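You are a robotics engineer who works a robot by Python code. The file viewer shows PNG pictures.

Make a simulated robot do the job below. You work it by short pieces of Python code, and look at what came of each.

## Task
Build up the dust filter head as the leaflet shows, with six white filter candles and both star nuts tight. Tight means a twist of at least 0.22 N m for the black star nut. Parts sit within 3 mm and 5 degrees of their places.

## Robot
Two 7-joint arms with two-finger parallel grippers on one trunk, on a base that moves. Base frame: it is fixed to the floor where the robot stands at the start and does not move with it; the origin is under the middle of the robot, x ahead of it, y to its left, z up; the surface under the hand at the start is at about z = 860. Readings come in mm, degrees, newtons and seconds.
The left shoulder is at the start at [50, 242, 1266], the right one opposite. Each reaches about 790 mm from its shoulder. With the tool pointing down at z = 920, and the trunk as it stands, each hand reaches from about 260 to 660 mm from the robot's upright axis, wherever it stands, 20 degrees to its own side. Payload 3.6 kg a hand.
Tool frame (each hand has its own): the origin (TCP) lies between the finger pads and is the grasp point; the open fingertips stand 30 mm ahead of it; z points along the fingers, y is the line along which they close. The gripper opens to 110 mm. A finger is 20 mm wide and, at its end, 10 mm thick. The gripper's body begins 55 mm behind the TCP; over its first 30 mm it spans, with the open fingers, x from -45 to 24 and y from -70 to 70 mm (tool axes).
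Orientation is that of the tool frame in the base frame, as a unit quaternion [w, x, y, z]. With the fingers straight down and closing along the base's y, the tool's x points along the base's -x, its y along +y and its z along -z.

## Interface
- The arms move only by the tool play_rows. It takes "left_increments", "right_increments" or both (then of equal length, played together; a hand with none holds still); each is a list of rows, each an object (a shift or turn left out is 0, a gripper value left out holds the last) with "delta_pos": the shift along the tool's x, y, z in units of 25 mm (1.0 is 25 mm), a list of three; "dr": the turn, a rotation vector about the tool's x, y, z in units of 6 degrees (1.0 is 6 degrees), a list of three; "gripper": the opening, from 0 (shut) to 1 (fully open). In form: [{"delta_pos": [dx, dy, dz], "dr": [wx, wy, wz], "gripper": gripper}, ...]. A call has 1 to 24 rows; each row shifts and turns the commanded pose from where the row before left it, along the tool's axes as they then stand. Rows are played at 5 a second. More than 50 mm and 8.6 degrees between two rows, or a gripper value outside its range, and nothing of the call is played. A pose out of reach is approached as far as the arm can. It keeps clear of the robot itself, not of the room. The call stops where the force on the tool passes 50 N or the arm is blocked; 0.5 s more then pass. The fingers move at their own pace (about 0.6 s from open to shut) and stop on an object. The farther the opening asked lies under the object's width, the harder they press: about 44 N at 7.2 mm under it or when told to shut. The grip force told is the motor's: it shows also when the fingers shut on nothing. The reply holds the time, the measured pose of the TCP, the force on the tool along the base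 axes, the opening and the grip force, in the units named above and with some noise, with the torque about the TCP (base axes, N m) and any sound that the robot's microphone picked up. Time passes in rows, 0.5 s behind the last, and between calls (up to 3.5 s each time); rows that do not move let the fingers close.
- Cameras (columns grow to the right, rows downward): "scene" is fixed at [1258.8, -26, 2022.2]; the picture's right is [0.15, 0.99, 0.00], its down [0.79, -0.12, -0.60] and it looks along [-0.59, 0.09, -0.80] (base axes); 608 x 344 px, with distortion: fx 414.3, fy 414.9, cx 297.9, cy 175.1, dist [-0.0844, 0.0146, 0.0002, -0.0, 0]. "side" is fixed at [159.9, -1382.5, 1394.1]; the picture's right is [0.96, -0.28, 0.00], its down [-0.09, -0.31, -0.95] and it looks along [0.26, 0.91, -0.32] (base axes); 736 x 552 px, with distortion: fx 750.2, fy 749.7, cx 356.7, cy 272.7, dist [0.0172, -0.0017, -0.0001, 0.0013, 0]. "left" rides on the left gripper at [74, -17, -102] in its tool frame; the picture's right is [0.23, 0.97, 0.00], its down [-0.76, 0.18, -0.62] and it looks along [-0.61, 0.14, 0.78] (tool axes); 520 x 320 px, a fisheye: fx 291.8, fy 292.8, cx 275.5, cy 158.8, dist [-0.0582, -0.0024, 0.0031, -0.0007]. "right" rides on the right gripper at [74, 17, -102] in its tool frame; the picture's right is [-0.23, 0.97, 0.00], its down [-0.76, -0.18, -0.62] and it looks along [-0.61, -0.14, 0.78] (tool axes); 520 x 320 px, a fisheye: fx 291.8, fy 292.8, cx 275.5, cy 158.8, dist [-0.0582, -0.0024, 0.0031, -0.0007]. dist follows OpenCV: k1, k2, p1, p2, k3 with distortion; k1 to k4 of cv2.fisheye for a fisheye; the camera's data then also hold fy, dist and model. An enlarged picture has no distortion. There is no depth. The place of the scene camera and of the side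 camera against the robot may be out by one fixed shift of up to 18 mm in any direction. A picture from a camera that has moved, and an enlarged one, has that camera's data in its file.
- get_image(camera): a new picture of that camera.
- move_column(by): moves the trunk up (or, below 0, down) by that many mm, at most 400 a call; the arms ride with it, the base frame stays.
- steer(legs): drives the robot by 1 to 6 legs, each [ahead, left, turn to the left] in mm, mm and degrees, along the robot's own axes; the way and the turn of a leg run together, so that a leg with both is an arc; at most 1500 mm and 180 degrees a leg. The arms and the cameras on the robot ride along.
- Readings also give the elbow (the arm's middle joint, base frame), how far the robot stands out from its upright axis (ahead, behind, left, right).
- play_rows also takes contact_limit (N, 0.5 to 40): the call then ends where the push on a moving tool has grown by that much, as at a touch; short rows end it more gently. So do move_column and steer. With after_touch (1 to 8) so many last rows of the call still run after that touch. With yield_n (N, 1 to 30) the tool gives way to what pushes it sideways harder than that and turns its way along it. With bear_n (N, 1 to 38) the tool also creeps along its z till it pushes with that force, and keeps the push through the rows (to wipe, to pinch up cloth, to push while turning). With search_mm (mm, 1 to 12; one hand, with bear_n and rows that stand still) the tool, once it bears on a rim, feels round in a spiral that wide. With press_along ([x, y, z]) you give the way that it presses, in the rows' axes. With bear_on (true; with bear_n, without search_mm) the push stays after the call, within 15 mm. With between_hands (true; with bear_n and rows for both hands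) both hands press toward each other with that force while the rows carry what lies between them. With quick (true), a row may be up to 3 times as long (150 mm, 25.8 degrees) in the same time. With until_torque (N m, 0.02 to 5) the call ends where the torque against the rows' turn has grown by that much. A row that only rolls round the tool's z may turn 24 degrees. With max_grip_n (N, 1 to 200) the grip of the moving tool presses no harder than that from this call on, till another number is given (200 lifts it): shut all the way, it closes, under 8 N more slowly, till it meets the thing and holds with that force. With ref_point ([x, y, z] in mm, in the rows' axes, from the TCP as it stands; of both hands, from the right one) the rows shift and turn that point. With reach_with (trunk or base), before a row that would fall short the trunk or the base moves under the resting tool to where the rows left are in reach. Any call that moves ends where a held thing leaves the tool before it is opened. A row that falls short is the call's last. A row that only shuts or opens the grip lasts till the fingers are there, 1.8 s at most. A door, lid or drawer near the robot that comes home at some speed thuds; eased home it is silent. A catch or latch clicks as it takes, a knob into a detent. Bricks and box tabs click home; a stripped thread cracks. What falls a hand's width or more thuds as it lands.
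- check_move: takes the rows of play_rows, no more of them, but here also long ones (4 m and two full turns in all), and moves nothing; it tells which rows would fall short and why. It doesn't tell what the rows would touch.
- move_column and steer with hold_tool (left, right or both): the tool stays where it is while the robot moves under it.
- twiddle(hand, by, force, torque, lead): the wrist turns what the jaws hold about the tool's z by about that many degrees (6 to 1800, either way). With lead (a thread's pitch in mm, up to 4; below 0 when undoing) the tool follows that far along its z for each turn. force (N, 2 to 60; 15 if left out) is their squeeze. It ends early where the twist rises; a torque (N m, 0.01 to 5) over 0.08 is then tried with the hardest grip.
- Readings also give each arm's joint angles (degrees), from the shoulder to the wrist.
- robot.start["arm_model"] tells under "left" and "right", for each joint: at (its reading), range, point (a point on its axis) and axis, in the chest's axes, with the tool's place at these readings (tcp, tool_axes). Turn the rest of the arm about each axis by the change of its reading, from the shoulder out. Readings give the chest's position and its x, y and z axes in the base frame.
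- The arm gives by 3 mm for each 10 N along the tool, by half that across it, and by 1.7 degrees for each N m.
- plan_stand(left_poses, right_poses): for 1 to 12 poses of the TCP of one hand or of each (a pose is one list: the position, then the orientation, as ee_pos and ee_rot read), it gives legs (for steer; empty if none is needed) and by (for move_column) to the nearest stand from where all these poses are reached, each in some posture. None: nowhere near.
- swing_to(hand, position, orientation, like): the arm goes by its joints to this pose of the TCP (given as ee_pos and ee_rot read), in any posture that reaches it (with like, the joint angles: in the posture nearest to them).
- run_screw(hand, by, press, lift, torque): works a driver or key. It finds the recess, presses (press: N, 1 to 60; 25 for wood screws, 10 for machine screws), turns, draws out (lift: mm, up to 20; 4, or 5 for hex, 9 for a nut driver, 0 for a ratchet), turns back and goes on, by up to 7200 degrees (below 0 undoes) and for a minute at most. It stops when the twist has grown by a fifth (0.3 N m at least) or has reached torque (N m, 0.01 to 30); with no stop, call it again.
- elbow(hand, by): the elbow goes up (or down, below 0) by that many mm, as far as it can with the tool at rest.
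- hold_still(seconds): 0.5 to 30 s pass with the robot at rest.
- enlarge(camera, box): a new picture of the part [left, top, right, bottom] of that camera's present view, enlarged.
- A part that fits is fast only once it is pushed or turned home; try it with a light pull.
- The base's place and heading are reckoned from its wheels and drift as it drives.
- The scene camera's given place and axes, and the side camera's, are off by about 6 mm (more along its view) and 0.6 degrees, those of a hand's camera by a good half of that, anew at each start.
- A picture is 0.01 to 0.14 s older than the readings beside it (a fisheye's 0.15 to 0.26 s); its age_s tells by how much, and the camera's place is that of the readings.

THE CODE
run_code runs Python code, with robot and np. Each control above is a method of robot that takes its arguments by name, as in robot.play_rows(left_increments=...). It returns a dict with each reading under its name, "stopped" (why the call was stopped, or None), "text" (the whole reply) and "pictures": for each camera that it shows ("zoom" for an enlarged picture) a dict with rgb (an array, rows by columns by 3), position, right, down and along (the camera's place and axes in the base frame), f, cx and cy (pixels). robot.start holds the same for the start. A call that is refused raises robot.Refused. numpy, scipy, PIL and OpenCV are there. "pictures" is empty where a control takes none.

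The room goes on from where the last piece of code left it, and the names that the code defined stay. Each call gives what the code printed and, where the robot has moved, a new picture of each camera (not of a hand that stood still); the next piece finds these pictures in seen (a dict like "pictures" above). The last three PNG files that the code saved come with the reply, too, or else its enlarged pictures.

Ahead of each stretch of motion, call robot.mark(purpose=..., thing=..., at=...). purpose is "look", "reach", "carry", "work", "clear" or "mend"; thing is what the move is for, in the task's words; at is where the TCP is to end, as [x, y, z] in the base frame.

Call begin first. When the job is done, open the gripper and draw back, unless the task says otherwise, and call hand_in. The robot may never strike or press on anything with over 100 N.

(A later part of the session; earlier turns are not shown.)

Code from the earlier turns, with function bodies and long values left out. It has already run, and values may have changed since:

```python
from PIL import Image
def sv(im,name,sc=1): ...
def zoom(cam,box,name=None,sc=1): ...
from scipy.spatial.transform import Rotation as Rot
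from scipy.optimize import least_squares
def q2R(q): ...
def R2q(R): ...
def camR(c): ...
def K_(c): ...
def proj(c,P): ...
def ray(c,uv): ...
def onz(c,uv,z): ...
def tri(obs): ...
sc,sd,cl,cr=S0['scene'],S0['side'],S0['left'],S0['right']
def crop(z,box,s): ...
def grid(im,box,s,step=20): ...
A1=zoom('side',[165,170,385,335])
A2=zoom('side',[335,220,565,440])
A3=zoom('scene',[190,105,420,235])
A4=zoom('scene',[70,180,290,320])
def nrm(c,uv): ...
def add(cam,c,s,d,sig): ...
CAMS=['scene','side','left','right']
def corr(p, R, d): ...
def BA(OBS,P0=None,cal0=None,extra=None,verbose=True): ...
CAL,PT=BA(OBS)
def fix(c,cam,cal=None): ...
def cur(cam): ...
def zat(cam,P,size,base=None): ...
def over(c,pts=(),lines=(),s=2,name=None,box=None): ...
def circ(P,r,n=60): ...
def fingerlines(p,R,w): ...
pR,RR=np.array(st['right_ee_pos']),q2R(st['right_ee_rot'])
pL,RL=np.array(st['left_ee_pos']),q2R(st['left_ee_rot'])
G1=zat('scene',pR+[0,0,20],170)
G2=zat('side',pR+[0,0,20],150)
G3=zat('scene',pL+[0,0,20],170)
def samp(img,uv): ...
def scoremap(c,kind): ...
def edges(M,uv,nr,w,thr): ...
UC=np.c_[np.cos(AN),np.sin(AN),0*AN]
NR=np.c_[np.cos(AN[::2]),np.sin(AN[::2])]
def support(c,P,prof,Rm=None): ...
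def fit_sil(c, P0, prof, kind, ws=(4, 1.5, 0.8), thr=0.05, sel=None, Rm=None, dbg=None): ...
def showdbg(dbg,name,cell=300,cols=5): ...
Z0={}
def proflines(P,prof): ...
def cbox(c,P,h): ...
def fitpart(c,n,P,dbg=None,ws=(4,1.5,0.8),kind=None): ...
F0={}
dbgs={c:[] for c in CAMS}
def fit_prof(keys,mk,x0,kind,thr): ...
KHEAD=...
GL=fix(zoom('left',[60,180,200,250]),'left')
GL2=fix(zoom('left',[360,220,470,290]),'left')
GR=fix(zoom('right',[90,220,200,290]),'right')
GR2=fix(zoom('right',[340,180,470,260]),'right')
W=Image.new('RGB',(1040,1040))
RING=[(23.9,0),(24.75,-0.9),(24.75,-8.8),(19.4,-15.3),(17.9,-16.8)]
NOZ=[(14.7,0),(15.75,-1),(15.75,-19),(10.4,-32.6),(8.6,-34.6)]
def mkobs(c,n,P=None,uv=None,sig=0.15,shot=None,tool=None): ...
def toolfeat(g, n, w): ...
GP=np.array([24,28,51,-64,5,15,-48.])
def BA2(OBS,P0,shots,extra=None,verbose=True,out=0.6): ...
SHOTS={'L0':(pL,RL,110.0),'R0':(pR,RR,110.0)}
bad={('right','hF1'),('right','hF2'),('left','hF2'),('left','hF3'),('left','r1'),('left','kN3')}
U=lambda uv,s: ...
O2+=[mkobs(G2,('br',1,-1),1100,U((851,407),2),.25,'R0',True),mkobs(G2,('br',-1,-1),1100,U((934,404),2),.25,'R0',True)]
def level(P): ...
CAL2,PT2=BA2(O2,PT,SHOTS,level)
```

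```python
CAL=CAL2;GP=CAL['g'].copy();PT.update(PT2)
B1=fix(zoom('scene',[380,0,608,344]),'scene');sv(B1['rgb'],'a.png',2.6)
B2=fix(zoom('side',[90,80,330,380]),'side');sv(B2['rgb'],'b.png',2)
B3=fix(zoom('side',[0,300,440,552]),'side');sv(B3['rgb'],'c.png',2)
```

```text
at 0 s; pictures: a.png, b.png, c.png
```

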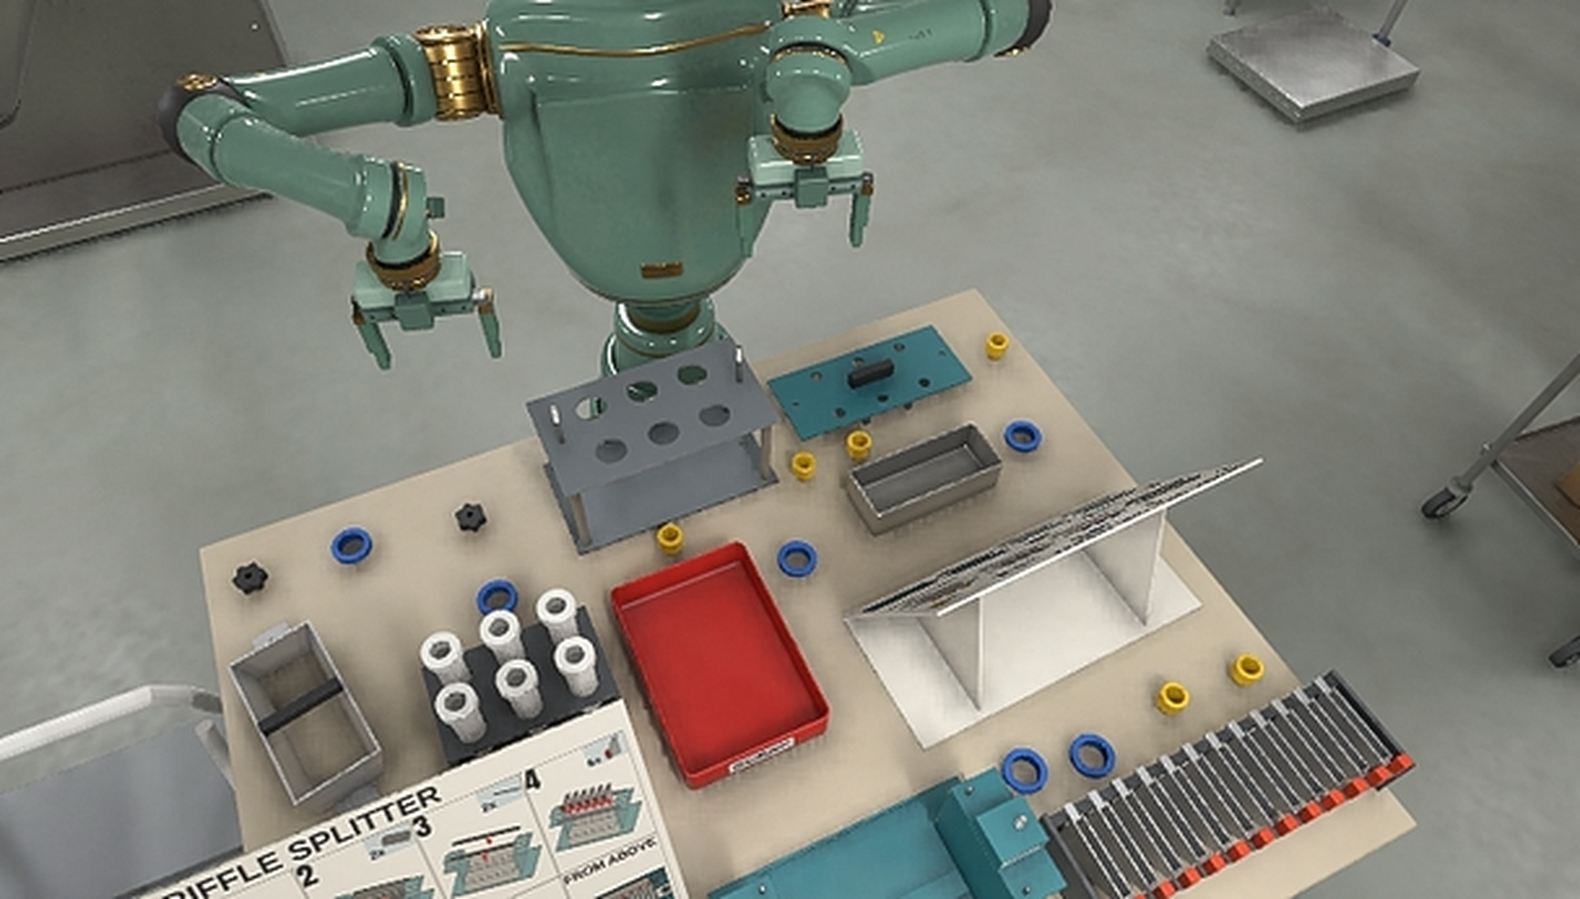

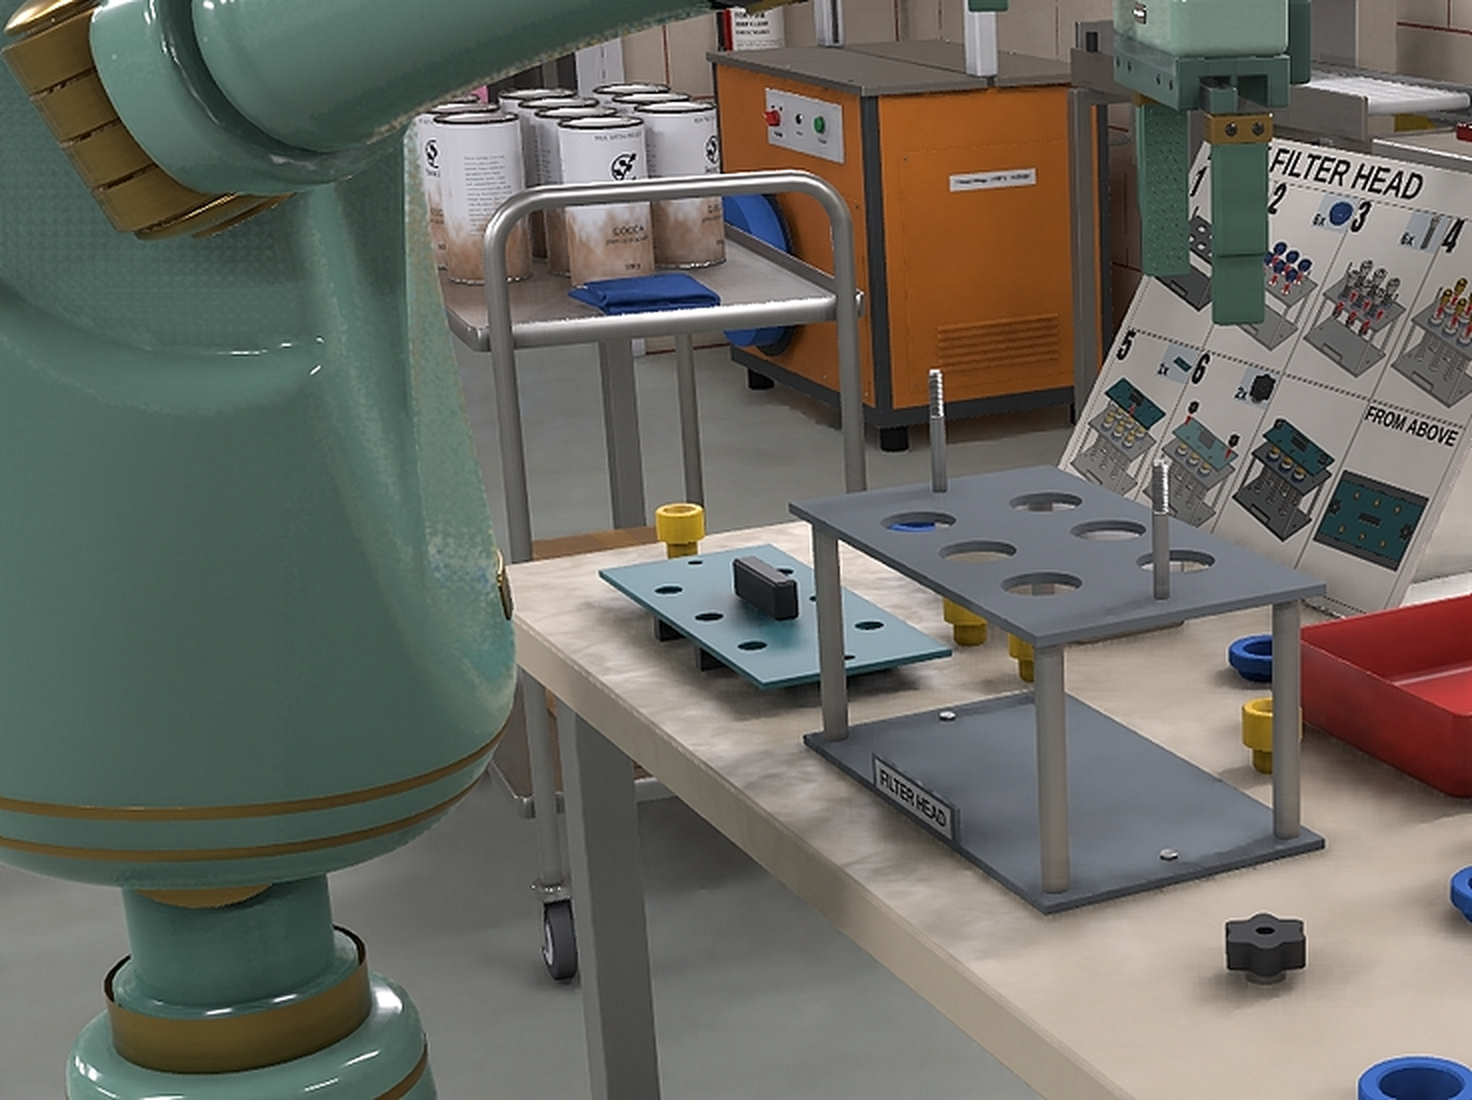

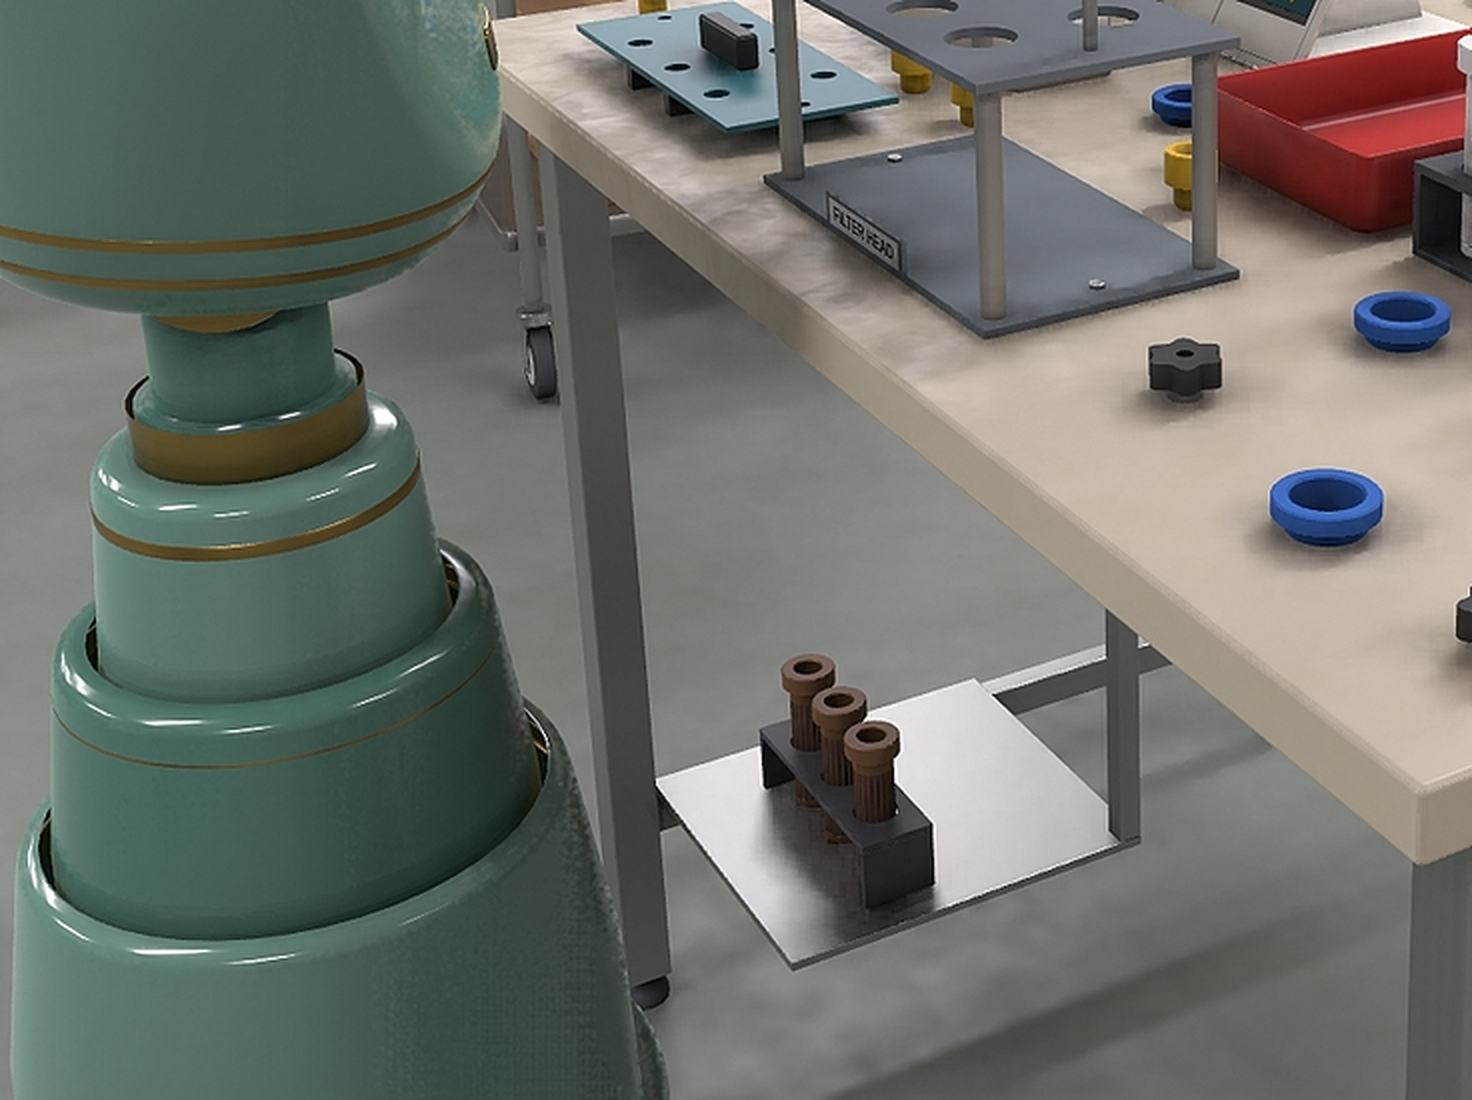

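```python
B4=fix(zoom('side',[400,150,560,270]),'side');sv(B4['rgb'],'a.png',2)
B5=fix(zoom('left',[280,0,520,160]),'left');sv(B5['rgb'],'b.png',2)
B6=fix(zoom('scene',[325,150,515,300]),'scene');sv(B6['rgb'],'c.png',2.4)
```

```text
at 0 s; pictures: a.png, b.png, c.png
```

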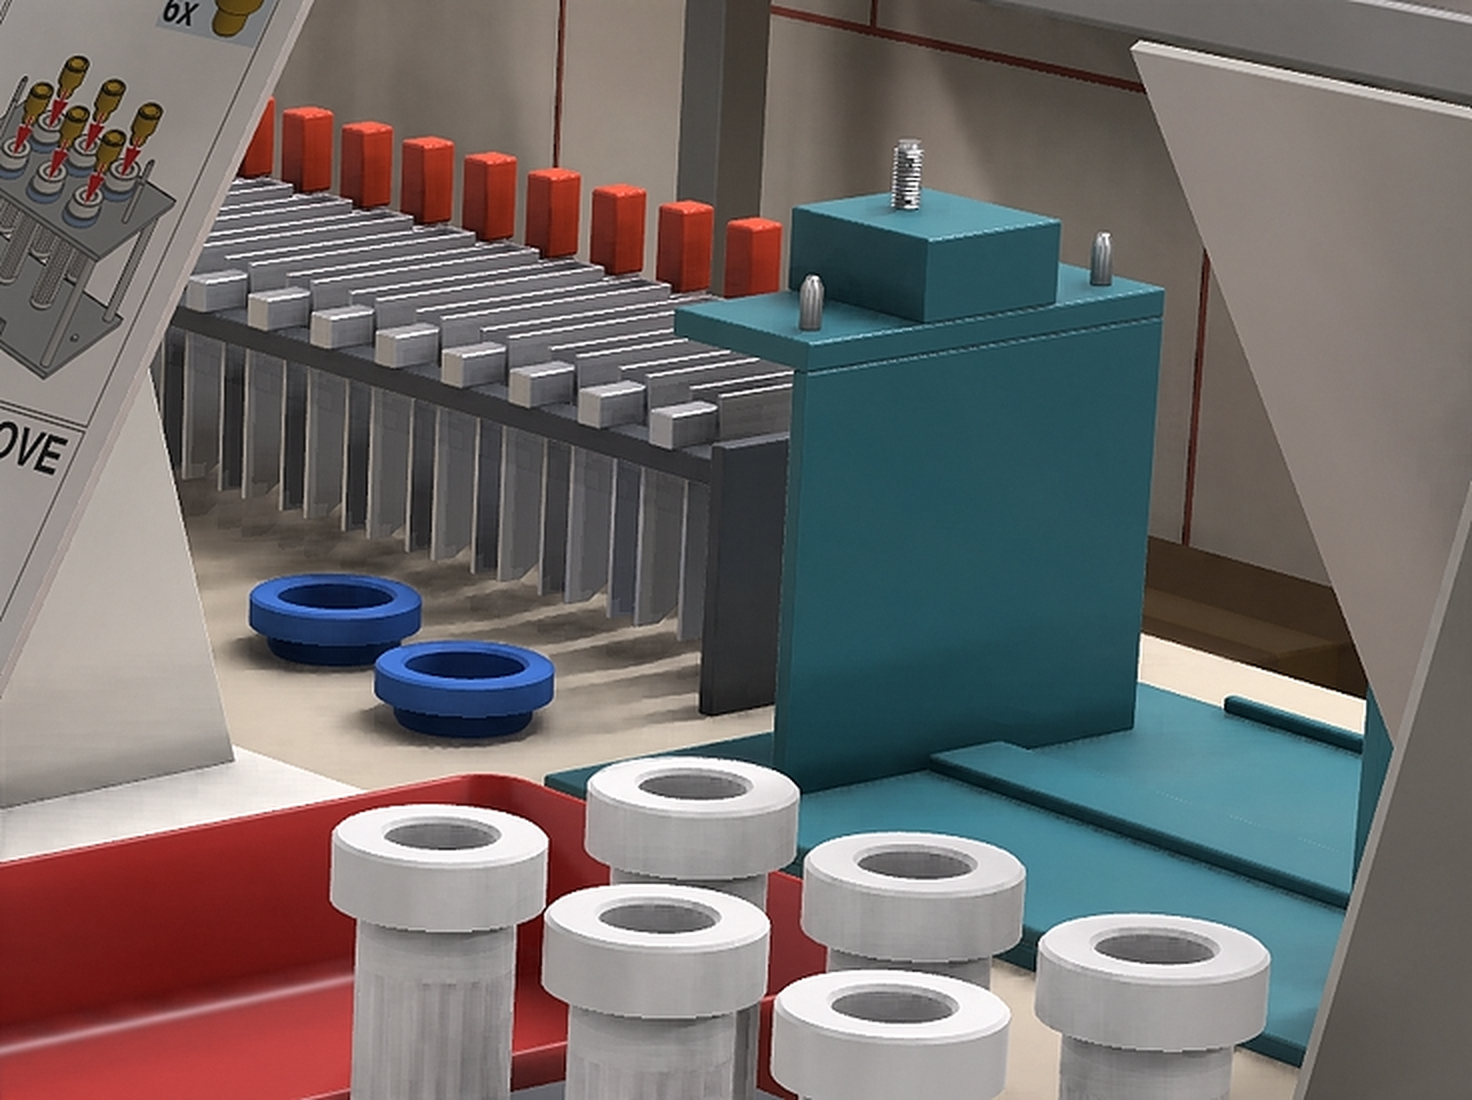

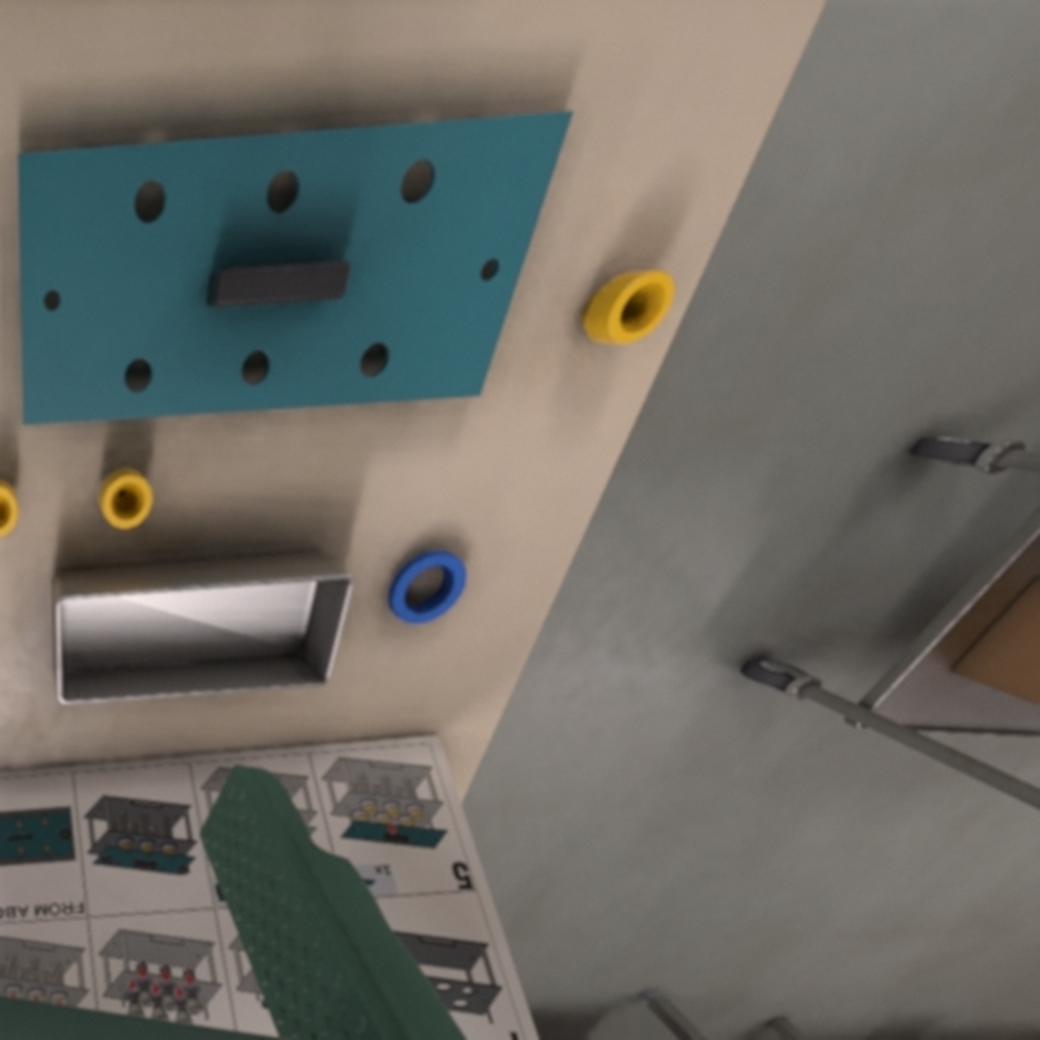

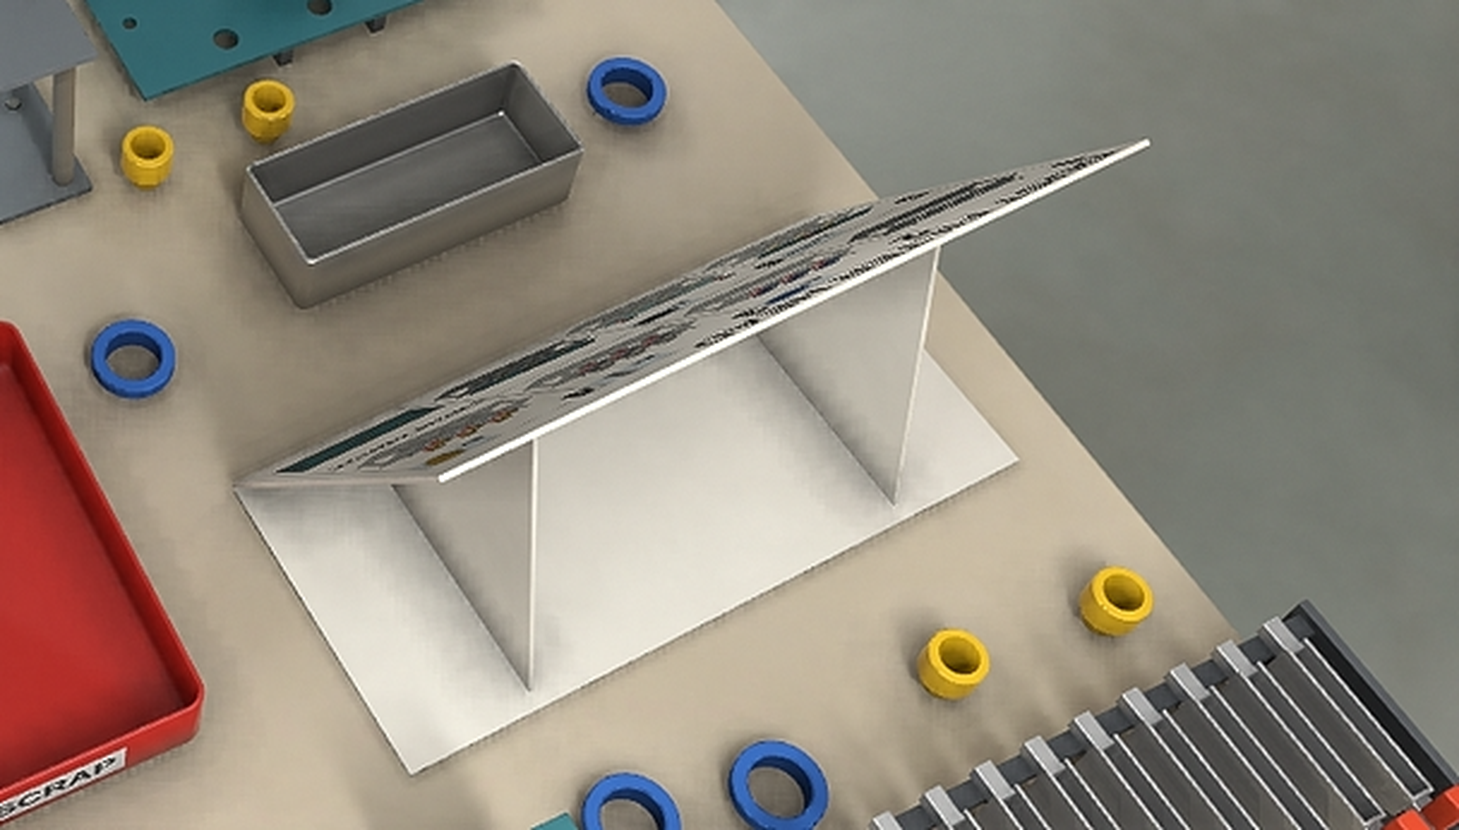

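```python
hs=np.array([PT[n] for n in('hN1','hN2','hN3','hF1','hF2','hF3')])
d=(hs[2]-hs[0]+hs[5]-hs[3])[:2];TH=np.degrees(np.arctan2(-d[0],d[1]));print('table yaw',TH,np.linalg.norm(d)/4)
def Rz(a): return Rot.from_euler('z',a,degrees=True).as_matrix()
toT=lambda P:(np.array(P)@Rz(TH)); frT=lambda P:(np.array(P,float)@Rz(TH).T)
for n,p in PT.items(): print(n,toT(p))
fsc,fsd,fl=fix(sc,'scene'),fix(sd,'side'),fix(cl,'left');fA3=fix(A3,'scene');fA4=fix(A4,'scene');fA2=fix(A2,'side');fA1=fix(A1,'side')
def T2(name,*o):
    P,e=tri([(c,U(uv,s)) for c,s,uv in o]);print(name,toT(P),e);return P
def T1(name,c,s,uv,z):
    P=onz(c,U(uv,s),z)[0];print(name,toT(P));return P
print('---')
T2('tin NL',(B6,2.4,(516,62)),(B5,2,(351,576)));T2('tin FL',(B6,2.4,(583,149)),(B5,2,(328,681)));T2('tin FR',(B6,2.4,(309,264)),(B5,2,(62,701)));T2('tin NR',(B6,2.4,(245,168)),(B5,2,(57,600)))
T2('leaf top R',(B6,2.4,(441,478)),(fsd,1,(440,133)));T1('leaf top L',B6,2.4,(1148,142),1120)
T1('leaf base NR',B6,2.4,(234,488),863);T1('leaf base FR',B6,2.4,(412,774),863);T1('leaf base FL',B6,2.4,(1018,459),863)
T1('tab NR',B1,2.6,(200,549),861.6);T1('tab NL',B1,2.6,(974,289),861.6);T1('tab FL',B1,2.6,(1416,825),861.6)
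T2('leaf2 top L',(B1,2.6,(622,700)),(B4,2,(1137,42)))
B7=fix(zoom('scene',[340,190,560,344]),'scene')
T2('split NL',(B7,2,(338,474)),(B4,2,(676,310)));T2('split NR',(B7,2,(256,511)),(B4,2,(808,346)));T2('split pin',(B7,2,(291,510)),(B4,2,(812,277)));T2('split stud',(B7,2,(383,564)),(B4,2,(908,142)))
T2('rack NR',(B7,2,(424,556)),(B4,2,(719,449)));T2('blade1',(B7,2,(465,538)),(B4,2,(660,414)));T1('rack NL',B7,2,(922,305),945)
T1('split base',B7,2,(272,489),868)
T1('wheel1',B1,2.6,(1432,516),0);T1('wheel2',B1,2.6,(1560,666),0);T1('wheel1 side',B2,2,(562,980),0);T1('wheel1 l',B5,2,(915,450),0);T1('wheel2 l',B5,2,(748,668),0)
T1('scale a',B1,2.6,(1300,128),0);T1('scale b',B1,2.6,(1418,88),0);T1('scale c',B1,2.6,(1207,62),0)
T1('leg foot',B3,2,(650,1005),0)
T1('tray NL',fA3,2,(526,552),905);T1('tray NR',fA3,2,(248,657),905)
T2('tray NR',(fA4,2,(897,238)),(fA2,1.8,(478,248)))
```

```text
table yaw 16.05291973613119 69.79326437435519
cFL [471.01  -8.55 998.88]
cFR [ 472.93 -294.39  998.67]
cNL [312.35  -8.64 999.35]
cNR [ 313.13 -296.03 1000.72]
hF1 [ 430.6  -220.62 1001.32]
hF2 [ 430.67 -150.65 1001.32]
hF3 [ 430.61  -80.97 1001.31]
hN1 [ 354.84 -220.44 1001.32]
hN2 [ 354.78 -150.76 1001.32]
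hN3 [ 354.82  -80.92 1001.32]
kF1 [ 669.79 -481.06  990.37]
kF2 [ 669.76 -415.23  990.36]
kF3 [ 669.86 -349.41  990.34]
kN1 [ 603.94 -481.07  990.34]
kN2 [ 603.92 -415.25  990.35]
kN3 [ 604.06 -349.39  990.32]
n1 [ 340.36 -688.68  883.81]
n2 [ 364.9  -408.93  883.83]
pFL [429.99 323.87 880.65]
pFR [430.35  47.16 880.43]
pNL [311.11 323.9  881.22]
pNR [311.82  47.04 881.47]
r1 [ 342.16 -562.28  878.63]
r2 [ 496.9  -410.71  878.63]
r3 [600.04 -40.17 878.62]
r4 [550.54 339.48 878.61]
sL [ 391.4   -31.36 1066.63]
sR [ 393.05 -273.03 1067.17]
y1 [ 512.08 -181.27  897.57]
y2 [477.41  28.22 897.57]
y3 [476.38 114.26 897.53]
y4 [393.95 392.6  897.56]
r5 [959.01  74.06 878.61]
r6 [976.06 154.48 878.61]
y5 [960.45 275.38 897.56]
y6 [968.06 379.87 897.56]
---
tin NL [525.33 262.45 915.02] [0.5, 0.5]
tin FL [599.96 265.79 913.47] [0.4, 0.4]
tin FR [605.2   71.78 913.34] [0.5, 0.5]
tin NR [529.54  67.68 917.13] [0.1, 0.1]
leaf top R [ 845.15  -15.21 1125.61] [0.4, 0.4]
leaf top L [ 826.13  406.48 1120.  ]
leaf base NR [696.34 -21.72 863.  ]
leaf base FR [886.51 -13.44 863.  ]
leaf base FL [868.44 404.   863.  ]
tab NR [ 254.99 -747.38  861.6 ]
tab NL [254.86 442.17 861.6 ]
tab FL [1188.65  442.47  861.6 ]
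leaf2 top L [ 802.21 -327.37 1126.14] [0.1, 0.1]
split NL [968.54   3.28 990.15] [0.2, 0.2]
split NR [967.01 -51.59 990.4 ] [0.9, 0.9]
split pin [ 978.63  -38.12 1005.16] [0.3, 0.3]
split stud [1030.66  -16.27 1031.76] [0.7, 0.7]
rack NR [1020.98   42.58  937.8 ] [0.1, 0.1]
blade1 [1022.82   69.72  942.17] [0.3, 0.3]
rack NL [1020.85  429.28  945.  ]
split base [931.46   3.24 868.  ]
wheel1 [ 652.8  1641.45    0.  ]
wheel2 [1055.26 1594.21    0.  ]
wheel1 side [ 652.46 1646.3     0.  ]
wheel1 l [ 658.45 1638.35    0.  ]
wheel2 l [1057.78 1601.19    0.  ]
scale a [-659.31 2423.09    0.  ]
scale b [-669.45 2950.05    0.  ]
scale c [-1087.68  2392.18     0.  ]
leg foot [323.36 387.65   0.  ]
tray NL [ 564.5  -104.14  905.  ]
tray NR [ 563.51 -279.87  905.  ]
tray NR [ 568.65 -280.82  910.98] [0.1, 0.1]
at 0 s; pictures: 117_zoom.png
```

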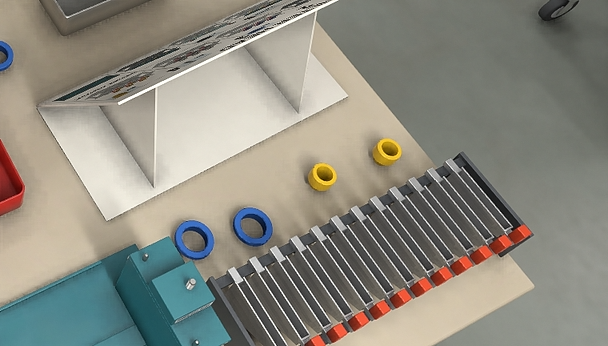

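```python
from scipy.spatial.transform import Slerp
AM=robot.start['arm_model'];ST=dict(robot.start)
def rv(a,t):
    a=np.array(a,float);a/=np.linalg.norm(a);K=np.array([[0,-a[2],a[1]],[a[2],0,-a[0]],[-a[1],a[0],0]]);return np.eye(3)+np.sin(t)*K+(1-np.cos(t))*K@K
def fk(h,q,full=False):
    m=AM[h];R=np.eye(3);t=np.zeros(3);pts=[];axs=[]
    for i in range(7):
        p=np.array(m['point'][i]);pts.append(R@p+t);axs.append(R@np.array(m['axis'][i]))
        Ri=rv(m['axis'][i],np.radians(q[i]-m['at'][i]));t=t+R@(p-Ri@p);R=R@Ri
    P=R@np.array(m['tcp'])+t;RT=R@np.array(m['tool_axes']).T
    return (P,RT,np.array(pts),np.array(axs)) if full else (P,RT)
def chest(st=None):
    st=st or ST;return np.array(st['chest position']),np.array(st['chest axes']).T
def ik(h,P,R,q0,ch=None,n=60):
    cp,cR=ch or chest();Pc=cR.T@(P-cp);Rc=cR.T@R;q=np.array(q0,float);rg=np.array(AM[h]['range'])
    for _ in range(n):
        p,r,pts,ax=fk(h,q,True);e=np.r_[Pc-p,200*Rot.from_matrix(Rc@r.T).as_rotvec()]
        if np.linalg.norm(e)<0.05:break
        J=np.r_[np.cross(ax,p-pts).T,200*ax.T];w=np.clip(np.minimum(q-rg[:,0],rg[:,1]-q)/15,0.05,1)
        dq=np.degrees(w*(J.T@np.linalg.solve((J*w)@J.T+25*np.eye(6),e)));q=np.clip(q+dq*min(1,10/abs(dq).max()),rg[:,0],rg[:,1])
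    return q,np.linalg.norm(e),pts@cR.T+cp
RD=np.diag([-1.,1,-1])
def Rdown(yaw): return Rz(yaw)@RD
def yawof(R): return np.degrees(np.arctan2(-R[0,1],R[1,1]))
def pose(h): return np.array(ST[h+'_ee_pos'],float),q2R(ST[h+'_ee_rot'])
def curve(wps,rad):
    W=[np.array(w,float) for w in wps];out=[W[0]]
    if np.isscalar(rad): rad=[rad]*len(W)
    for i in range(1,len(W)-1):
        a,b,c=W[i-1],W[i],W[i+1];l1,l2=np.linalg.norm(b-a),np.linalg.norm(c-b)
        r1=min(rad[i-1],l1*(1 if i==1 else .5));r2=min(rad[i-1],l2*(1 if i==len(W)-2 else .5))
        s,e=b+(a-b)*r1/max(l1,1e-6),b+(c-b)*r2/max(l2,1e-6)
        for t in np.linspace(0,1,25): out.append((1-t)**2*s+2*t*(1-t)*b+t*t*e)
    out.append(W[-1]);out=np.array(out);L=np.r_[0,np.cumsum(np.linalg.norm(np.diff(out,axis=0),axis=1)+1e-9)]
    return (lambda s:np.array([np.interp(s,L,out[:,k]) for k in range(3)]).T),L[-1]
def prof(N,r0,r1):
    k=np.arange(N)+.5;v=np.minimum(1,np.minimum((k+.25)/(r0+.25),(N-k+.25)/(r1+.25)));return np.r_[0,np.cumsum(v)]/v.sum()
def plan(h,wps,Rend=None,rad=60,vmax=42,rot=(0,1),grip=None,gat=0.,ramp=(2.5,3),N=None,start=None):
    p0,R0=start or pose(h);Rend=R0 if Rend is None else Rend
    f,L=curve([p0]+list(wps),rad);ang=np.degrees(Rot.from_matrix(Rend@R0.T).magnitude())
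    for n in ([N] if N else range(1,90)):
        s=prof(n,*ramp);u=np.clip((s-rot[0])/(rot[1]-rot[0]),0,1)
        if np.diff(s).max()*L<=vmax and np.diff(u).max()*ang<=8.2: break
    Ps=f(s*L);Rs=Slerp([0,1],Rot.from_matrix([R0,Rend]))(u).as_matrix()
    G=[None if grip is None or s[i]<gat else grip for i in range(n+1)]
    return dict(h=h,P=Ps,R=Rs,G=G)
def cat(a,b): return dict(h=a['h'],P=np.r_[a['P'],b['P'][1:]],R=np.r_[a['R'],b['R'][1:]],G=a['G']+b['G'][1:])
def endof(a): return a['P'][-1],a['R'][-1]
def rows(pl):
    out=[]
    for i in range(1,len(pl['P'])):
        R=pl['R'][i-1];r=dict(delta_pos=[float(x) for x in R.T@(pl['P'][i]-pl['P'][i-1])/25],dr=[float(x) for x in np.degrees(Rot.from_matrix(R.T@pl['R'][i]).as_rotvec())/6])
        if pl['G'][i] is not None: r['gripper']=float(np.clip(pl['G'][i]/110,0,1))
        out.append(r)
    return out
def upd(r):
    for k,v in r.items():
        if k not in('pictures',): ST[k]=v
    return r
def brief(r,hs=('left','right')):
    print('t',r.get('clock'),'stopped:',r.get('stopped'))
    for h in hs:
        if h+'_ee_pos' in r:
            R=q2R(r[h+'_ee_rot']);print(' ',h,r[h+'_ee_pos'],'yaw %.1f lean %.2f'%(yawof(R),np.degrees(np.arccos(min(1,-R[2,2])))),'F',r[h+'_contact_force'],'M',r[h+'_moment'],'w',r[h+'_grip_width'],'gf',r[h+'_gripper_force'],'q',r[h+'_joint angles'])
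    ex=[l for l in r['text'].split('\n') if not any(l.startswith(k) for k in('left_','right_','clock','trunk travel','robot x','stands out','chest'))]
    if any(ex): print('  |',' / '.join(ex))
def chk(*pls):
    kw={pl['h']+'_increments':rows(pl) for pl in pls}
    if len(list(kw.values())[0])>24:
        kw={}
        for pl in pls:
            k=np.unique(np.round(np.linspace(0,len(pl['P'])-1,25)).astype(int));kw[pl['h']+'_increments']=rows(dict(P=pl['P'][k],R=pl['R'][k],G=[pl['G'][i] for i in k]))
    return robot.check_move(**kw)['text']
def ikpath(pl,q=None,ch=None):
    h=pl['h'];q=ST[h+'_joint angles'] if q is None else q;out=[]
    for P,R in zip(pl['P'],pl['R']):
        q,e,pts=ik(h,P,R,q,ch);out.append((q,e,pts))
    return out
# world(fixed cameras) <-> odometry frame
W2O=[0.,np.zeros(3)]
w2o=lambda P:np.array(P,float)@Rz(W2O[0]).T+W2O[1]
o2w=lambda P:(np.array(P,float)-W2O[1])@Rz(W2O[0])
for h in('left','right'):
    cp,cR=chest();p,R=fk(h,ST[h+'_joint angles']);print(cp+cR@p,ST[h+'_ee_pos'])
for h,n,ys in[('right','r2',(-30,-15,0,16)),('right','r1',(-45,-30,-15,0)),('right','hF2',(-15,0,16,40)),('right','hN1',(-15,0,16)),('left','r3',(0,16,30)),('left','r4',(16,40,70)),('left','hN2',(0,16)),('left','hN3',(0,16))]:
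    for y in ys:
        pl=plan(h,[PT[n]+[0,0,22]],Rdown(y));o=ikpath(pl);print(h,n,y,o[-1][0].round(0),round(o[-1][1],1),o[-1][2][3].round(0),'|',chk(pl)[:150])
```

```text
[ 422.04  146.89 1287.63] [423.0, 146.5, 1286.2]
[ 445.   -262.02 1195.89] [444.9, -261.7, 1194.9]
right r2 -30 [  80.   25.  -98.   49. -116.   84. -149.] 0.0 [ 334. -348. 1187.] | every row is in reach
right r2 -15 [  80.   25.  -99.   49. -114.   83. -163.] 0.0 [ 334. -348. 1190.] | every row is in reach
right r2 0 [  89.   22. -122.   50.  -90.   71. -172.] 13.1 [ 345. -336. 1223.] | right hand would fall short: row 10, 11 (row 10: joint 7 at its end (1 is at the shoulder); short by 7.0 mm and 0.0 degrees; another posture of the ar
right r2 16 [  90.   22. -123.   51.  -90.   71. -172.] 65.4 [ 345. -338. 1224.] | right hand would fall short: row 7, 8, 9, 10, 11 (row 7: joint 7 at its end (1 is at the shoulder); short by 19.0 mm and 1.0 degrees; another posture 
right r1 -45 [  80.   59. -102.   75. -113.   76. -139.] 0.0 [ 227. -495. 1214.] | every row is in reach
right r1 -30 [  81.   59. -103.   75. -112.   76. -154.] 0.0 [ 228. -494. 1217.] | every row is in reach
right r1 -15 [  83.   59. -106.   75. -110.   74. -169.] 0.0 [ 230. -494. 1220.] | every row is in reach
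right r1 0 [ 100.   53. -136.   75.  -90.   60. -172.] 29.7 [ 255. -479. 1265.] | right hand would fall short: row 9, 10 (row 9: joint 3, 7 at its end (1 is at the shoulder); short by 36.0 mm and 0.0 degrees; another posture of the 
right hF2 -15 [  92.   15.  -97.   91. -123.  100. -120.] 0.0 [ 358. -296. 1250.] | every row is in reach
right hF2 0 [  93.   15.  -98.   91. -122.   98. -134.] 0.0 [ 358. -295. 1255.] | every row is in reach
right hF2 16 [  95.   15.  -99.   91. -120.   97. -149.] 0.0 [ 359. -294. 1261.] | every row is in reach
right hF2 40 [  98.   14. -104.   91. -115.   92. -171.] 0.0 [ 359. -291. 1277.] | every row is in reach
right hN1 -15 [  93.   34.  -98.  113. -126.   99. -115.] 0.0 [ 326. -390. 1253.] | every row is in reach
right hN1 0 [  94.   33.  -99.  113. -124.   98. -129.] 0.0 [ 326. -389. 1259.] | every row is in reach
right hN1 16 [  95.   33. -101.  113. -123.   96. -144.] 0.0 [ 327. -389. 1265.] | every row is in reach
left r3 0 [ 79.  10. -97.  44. 111. -86.  61.] 0.0 [ 350.  266. 1180.] | every row is in reach
left r3 16 [  81.   10. -101.   44.  114.  -84.   77.] 0.0 [ 351.  265. 1185.] | every row is in reach
left r3 30 [  82.    9. -104.   44.  116.  -82.   90.] 0.0 [ 353.  264. 1190.] | every row is in reach
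left r4 16 [  81.   69. -105.   84.  108.  -73.   53.] 0.0 [ 184.  522. 1227.] | every row is in reach
left r4 40 [  85.   68. -110.   84.  109.  -71.   76.] 0.0 [ 187.  521. 1233.] | every row is in reach
left r4 70 [  89.   68. -116.   84.  110.  -69.  105.] 0.0 [ 191.  520. 1240.] | every row is in reach
left hN2 0 [ 101.    3. -106.   96.  120.  -88.  117.] 0.0 [ 362.  231. 1292.] | every row is in reach
left hN2 16 [ 104.    2. -109.   96.  121.  -83.  131.] 0.0 [ 360.  226. 1307.] | every row is in reach
left hN3 0 [ 101.   16. -107.  111.  116.  -88.  120.] 0.0 [ 357.  298. 1294.] | every row is in reach
left hN3 16 [ 105.   14. -110.  111.  117.  -83.  134.] 0.0 [ 356.  293. 1310.] | every row is in reach
at 0 s; pictures: scene, side
```

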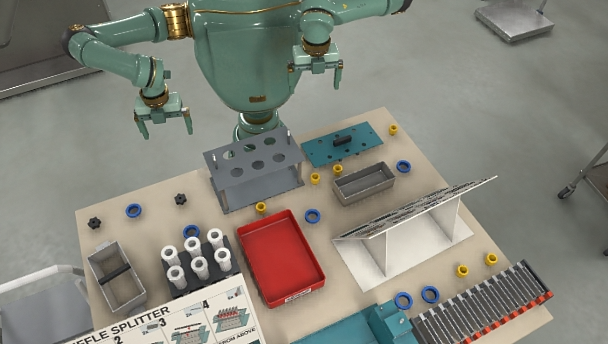

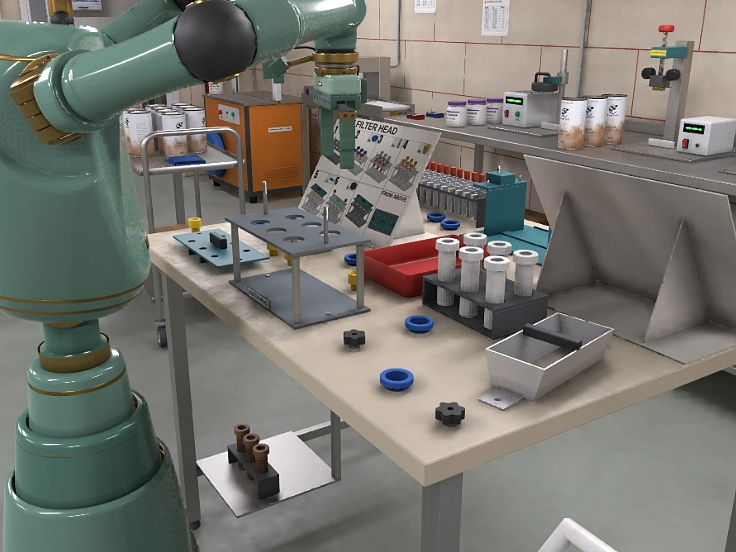

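```python
def boxsd(P,lo,hi):
    d=np.maximum(np.array(lo)-P,P-np.array(hi));return np.linalg.norm(np.maximum(d,0),axis=1)+np.minimum(d.max(1),0)
def cylsd(P,c,r,z0,z1):
    d=np.c_[np.hypot(P[:,0]-c[0],P[:,1]-c[1])-r,np.maximum(z0-P[:,2],P[:,2]-z1)];return np.linalg.norm(np.maximum(d,0),axis=1)+np.minimum(d.max(1),0)
def slabsd(P,a,b,c,th):
    a,b,c=[np.array(x,float) for x in(a,b,c)];u=b-a;v=c-a;n=np.cross(u,v);n/=np.linalg.norm(n);lu=np.linalg.norm(u);u/=lu;w=np.cross(n,u);lv=v@w
    return boxsd((P-a)@np.c_[u,w,n],[0,0,-th],[lu,lv,th])
OB={'table':('b',[255,-747,800],[1189,442,861.6]),'frame':('b',[312,-296,861],[473,-8,1001.3]),
 'sL':('c',[392.7,-30],4,1000,1068),'sR':('c',[392.7,-272],4,1000,1068),'rack':('b',[570,-515,861],[704,-315,917]),
 'tin':('b',[525,67,861],[606,267,917]),'tray':('b',[564,-283,861],[830,-100,911]),'plate':('b',[311,47,861],[431,324,883]),'handle':('b',[362,153,861],[380,218,908]),
 'leaf':('s',[696,-22,862],[678,398,862],[845,-15,1126],4),'leafg':('b',[760,55,861],[865,335,960]),'leaf2':('s',[802,-327,1126],[802,-750,1126],[950,-327,862],4),'leaf2b':('b',[770,-750,861],[950,-327,960]),
 'hopper':('b',[470,-735,861],[720,-595,945]),'tower':('b',[966,-55,861],[1100,4,992]),'tower2':('b',[1003,-55,861],[1065,4,1033]),'sbase':('b',[930,-330,861],[1130,4,870]),'brack':('b',[1015,40,861],[1170,432,946]),'bhandles':('b',[1125,40,861],[1170,432,975])}
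RAD={'r':(25,17),'y':(16,35),'k':(21.3,125),'n':(20,23)}
LOC={n:PT[n].copy() for n in PT if n[0] in 'ryk' or n in('n1','n2')}   # where each part's top centre is now (world)
def gpts(w,held=None):
    def bx(lo,hi,s=9):
        g=np.stack(np.meshgrid(*[np.linspace(lo[k],hi[k],max(2,int((hi[k]-lo[k])/s)+1)) for k in range(3)]),-1).reshape(-1,3)
        return g[((g==lo)|(g==hi)).any(1)]
    G={}
    G['fing']=np.concatenate([bx([-10,w/2,6],[10,w/2+10,30],4)*[1,s,1] for s in(1,-1)]+[bx([-11,w/2,-55],[11,w/2+16,6],5)*[1,s,1] for s in(1,-1)])
    G['body']=np.r_[bx([-24,-max(58,w/2+16),-112],[24,max(58,w/2+16),-55]),bx([-45,-20,-105],[-24,20,-55])]
    G['cam']=bx([24,-35,-125],[92,35,-82]);G['wrist']=np.concatenate([UC[::10]*48+[0,0,z] for z in range(-235,-110,15)])
    if held is not None:
        r,hh,top=held;G['held']=np.concatenate([UC[::8]*r+[0,0,top+z] for z in np.linspace(0,hh,max(2,int(hh/8)))])
    return G
def sdall(P,skip=()):
    Q=toT(o2w(P));out={}
    for n,o in OB.items():
        if n in skip: continue
        out[n]={'b':boxsd,'c':cylsd,'s':slabsd}[o[0]](Q,*o[1:])
    for n,p in LOC.items():
        if n in skip: continue
        r,hh=RAD[n[0]];out[n]=cylsd(Q,toT(p),r,max(p[2]-hh,861 if p[2]<1000 else 1001),p[2])
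    return out
def dens(pl,k=3):
    n=len(pl['P']);t=np.linspace(0,n-1,(n-1)*k+1)
    return np.array([np.interp(t,np.arange(n),pl['P'][:,j]) for j in range(3)]).T,Slerp(np.arange(n),Rot.from_matrix(pl['R']))(t).as_matrix()
def clear(pl,w,held=None,skip=(),lim=22,arm=True,ch=None,q=None,other=True):
    Ps,Rs=dens(pl);res=[];G=gpts(w,held)
    for g,X in G.items():
        A=(np.einsum('nij,mj->nmi',Rs,X)+Ps[:,None]).reshape(-1,3)
        for n,d in sdall(A,skip).items():
            if d.min()<lim: res.append((round(float(d.min()),1),g,n,'row %.1f'%(d.argmin()//len(X)/3)))
    if arm:
        o=ikpath(pl,q,ch);A=np.concatenate([np.concatenate([np.linspace(x[2][1],x[2][3],12),np.linspace(x[2][3],x[2][5],12)]) for x in o])
        for n,d in sdall(A,skip).items():
            if d.min()-55<lim+20: res.append((round(float(d.min()-55),1),'arm',n,'row %d'%(d.argmin()//24)))
        print('  q end',o[-1][0].round(0),'ikerr %.1f'%max(x[1] for x in o))
    if other:
        oh='left' if pl['h']=='right' else 'right';p,R=pose(oh);X=np.concatenate(list(gpts(ST[oh+'_grip_width']).values()))[::7]@R.T+p
        pts=fk(oh,ST[oh+'_joint angles'],True)[2]@chest()[1].T+chest()[0];Y=np.concatenate(list(G.values()))[::9]
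        A=(np.einsum('nij,mj->nmi',Rs[::2],Y)+Ps[::2,None]).reshape(-1,3)
        from scipy.spatial import cKDTree
        t=cKDTree(A);res.append((round(min(t.query(X)[0].min(),t.query(np.linspace(pts[3],pts[5],10))[0].min()-55)),'hand','other hand',''))
    print('  rows',len(pl['P'])-1,'clear:',sorted(res))
def go(pl,purpose,thing,show=True,**kw):
    pls=pl if isinstance(pl,list) else [pl]
    robot.mark(purpose=purpose,thing=thing,at=[round(float(x),1) for x in pls[0]['P'][-1]])
    rs={p['h']+'_increments':rows(p) for p in pls};n=len(list(rs.values())[0])
    for i in range(0,n,24):
        r=upd(robot.play_rows(**{k:v[i:i+24] for k,v in rs.items()},**kw))
        if r['stopped']: break
    if show or r['stopped']: brief(r,[p['h'] for p in pls])
    if show: print('  err to aim',[pose(p['h'])[0]-p['P'][-1] for p in pls])
    return r
P=PT['r2']+[0,0,22]
pl=plan('right',[P+[-8,0,170],P+[0,0,55]],Rdown(-25),grip=70,rot=(0,.85))
clear(pl,110);print(chk(pl))
pl2=plan('right',[P],start=endof(pl));clear(pl2,70)
```

```text
q end [  86.   29.  -99.   57. -116.   89. -152.] ikerr 0.0
  rows 10 clear: [(266, 'hand', 'other hand', '')]
every row is in reach
  q end [  80.   25.  -98.   49. -116.   84. -154.] ikerr 0.0
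  rows 2 clear: [(9.0, 'fing', 'table', 'row 2.0'), (10.1, 'fing', 'r2', 'row 2.0'), (341, 'hand', 'other hand', '')]
at 0 s; pictures: scene, side
```

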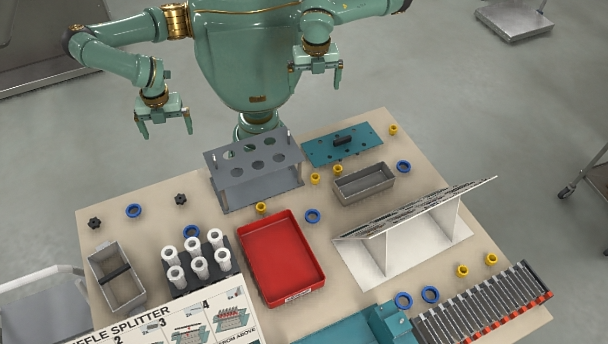

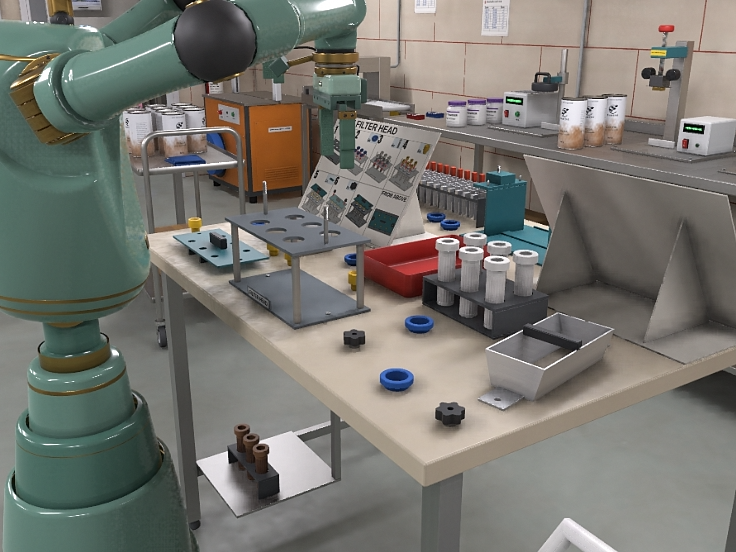

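```python
r=go(pl,'reach','blue ring')
def camnow(h):
    return cur(h)
def look(cam,n,size=80,P=None,dbg=None,ws=(4,1.5,.8),base=None):
    P=w2o(LOC[n] if n in LOC else PT[n]) if P is None and cam in('left','right') else (P if P is not None else (LOC[n] if n in LOC else PT[n]))
    c=zat(cam,P,size,base=base);r=fitpart(c,n,P,dbg,ws=ws)
    if r is None: print(cam,n,'no fit');return c,None
    v=r[0]-c['position'];Pz=c['position']+v*(P[2]-c['position'][2])/v[2]
    print(cam,n,'across',r[0]-P,'on z',(Pz-P)[:2],r[1:]);return c,r
dbg=[];b=cur('right');H1={}
for n in('r2','n2'): H1[n]=look('right',n,dbg=dbg,base=b)
showdbg(dbg,'a.png',400)
p,R=pose('right');w=ST['right_grip_width']
G4=zat('side',p+[0,0,20],150);over(G4,[p]+[p+R@toolfeat(GP,('rail',1,k),w) for k in range(4)]+[p+R@toolfeat(GP,('br',s,-1),w) for s in(1,-1)],fingerlines(p,R,w),2,'b.png')
G5=zat('scene',p+[0,0,30],150);over(G5,[p]+[p+R@toolfeat(GP,('rail',-1,k),w) for k in range(4)],fingerlines(p,R,w),2.4,'c.png')
```

```text
t 2.6 stopped: None
  right [592.9, -257.1, 956.0] yaw -25.2 lean 0.11 F [0.5, 0.7, 0.1] M [0.0, 0.01, -0.01] w 69.9 gf 0.1 q [87.0, 28.5, -100.3, 57.2, -114.3, 88.6, -151.9]
  | right joints allow a turn about the tool's z of: [340.0, -20.0]
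  err to aim [array([1.8 , 0.19, 0.37])]
right r2 across [-0.18  0.12 -0.1 ] on z [-0.21  0.14] (np.float64(0.11), 0.03, 90)
right n2 across [-0.21  0.13  0.02] on z [-0.22  0.12] (np.float64(0.12), 0.03, 87)
at 3 s; pictures: scene, right, side, a.png, b.png, c.png
```

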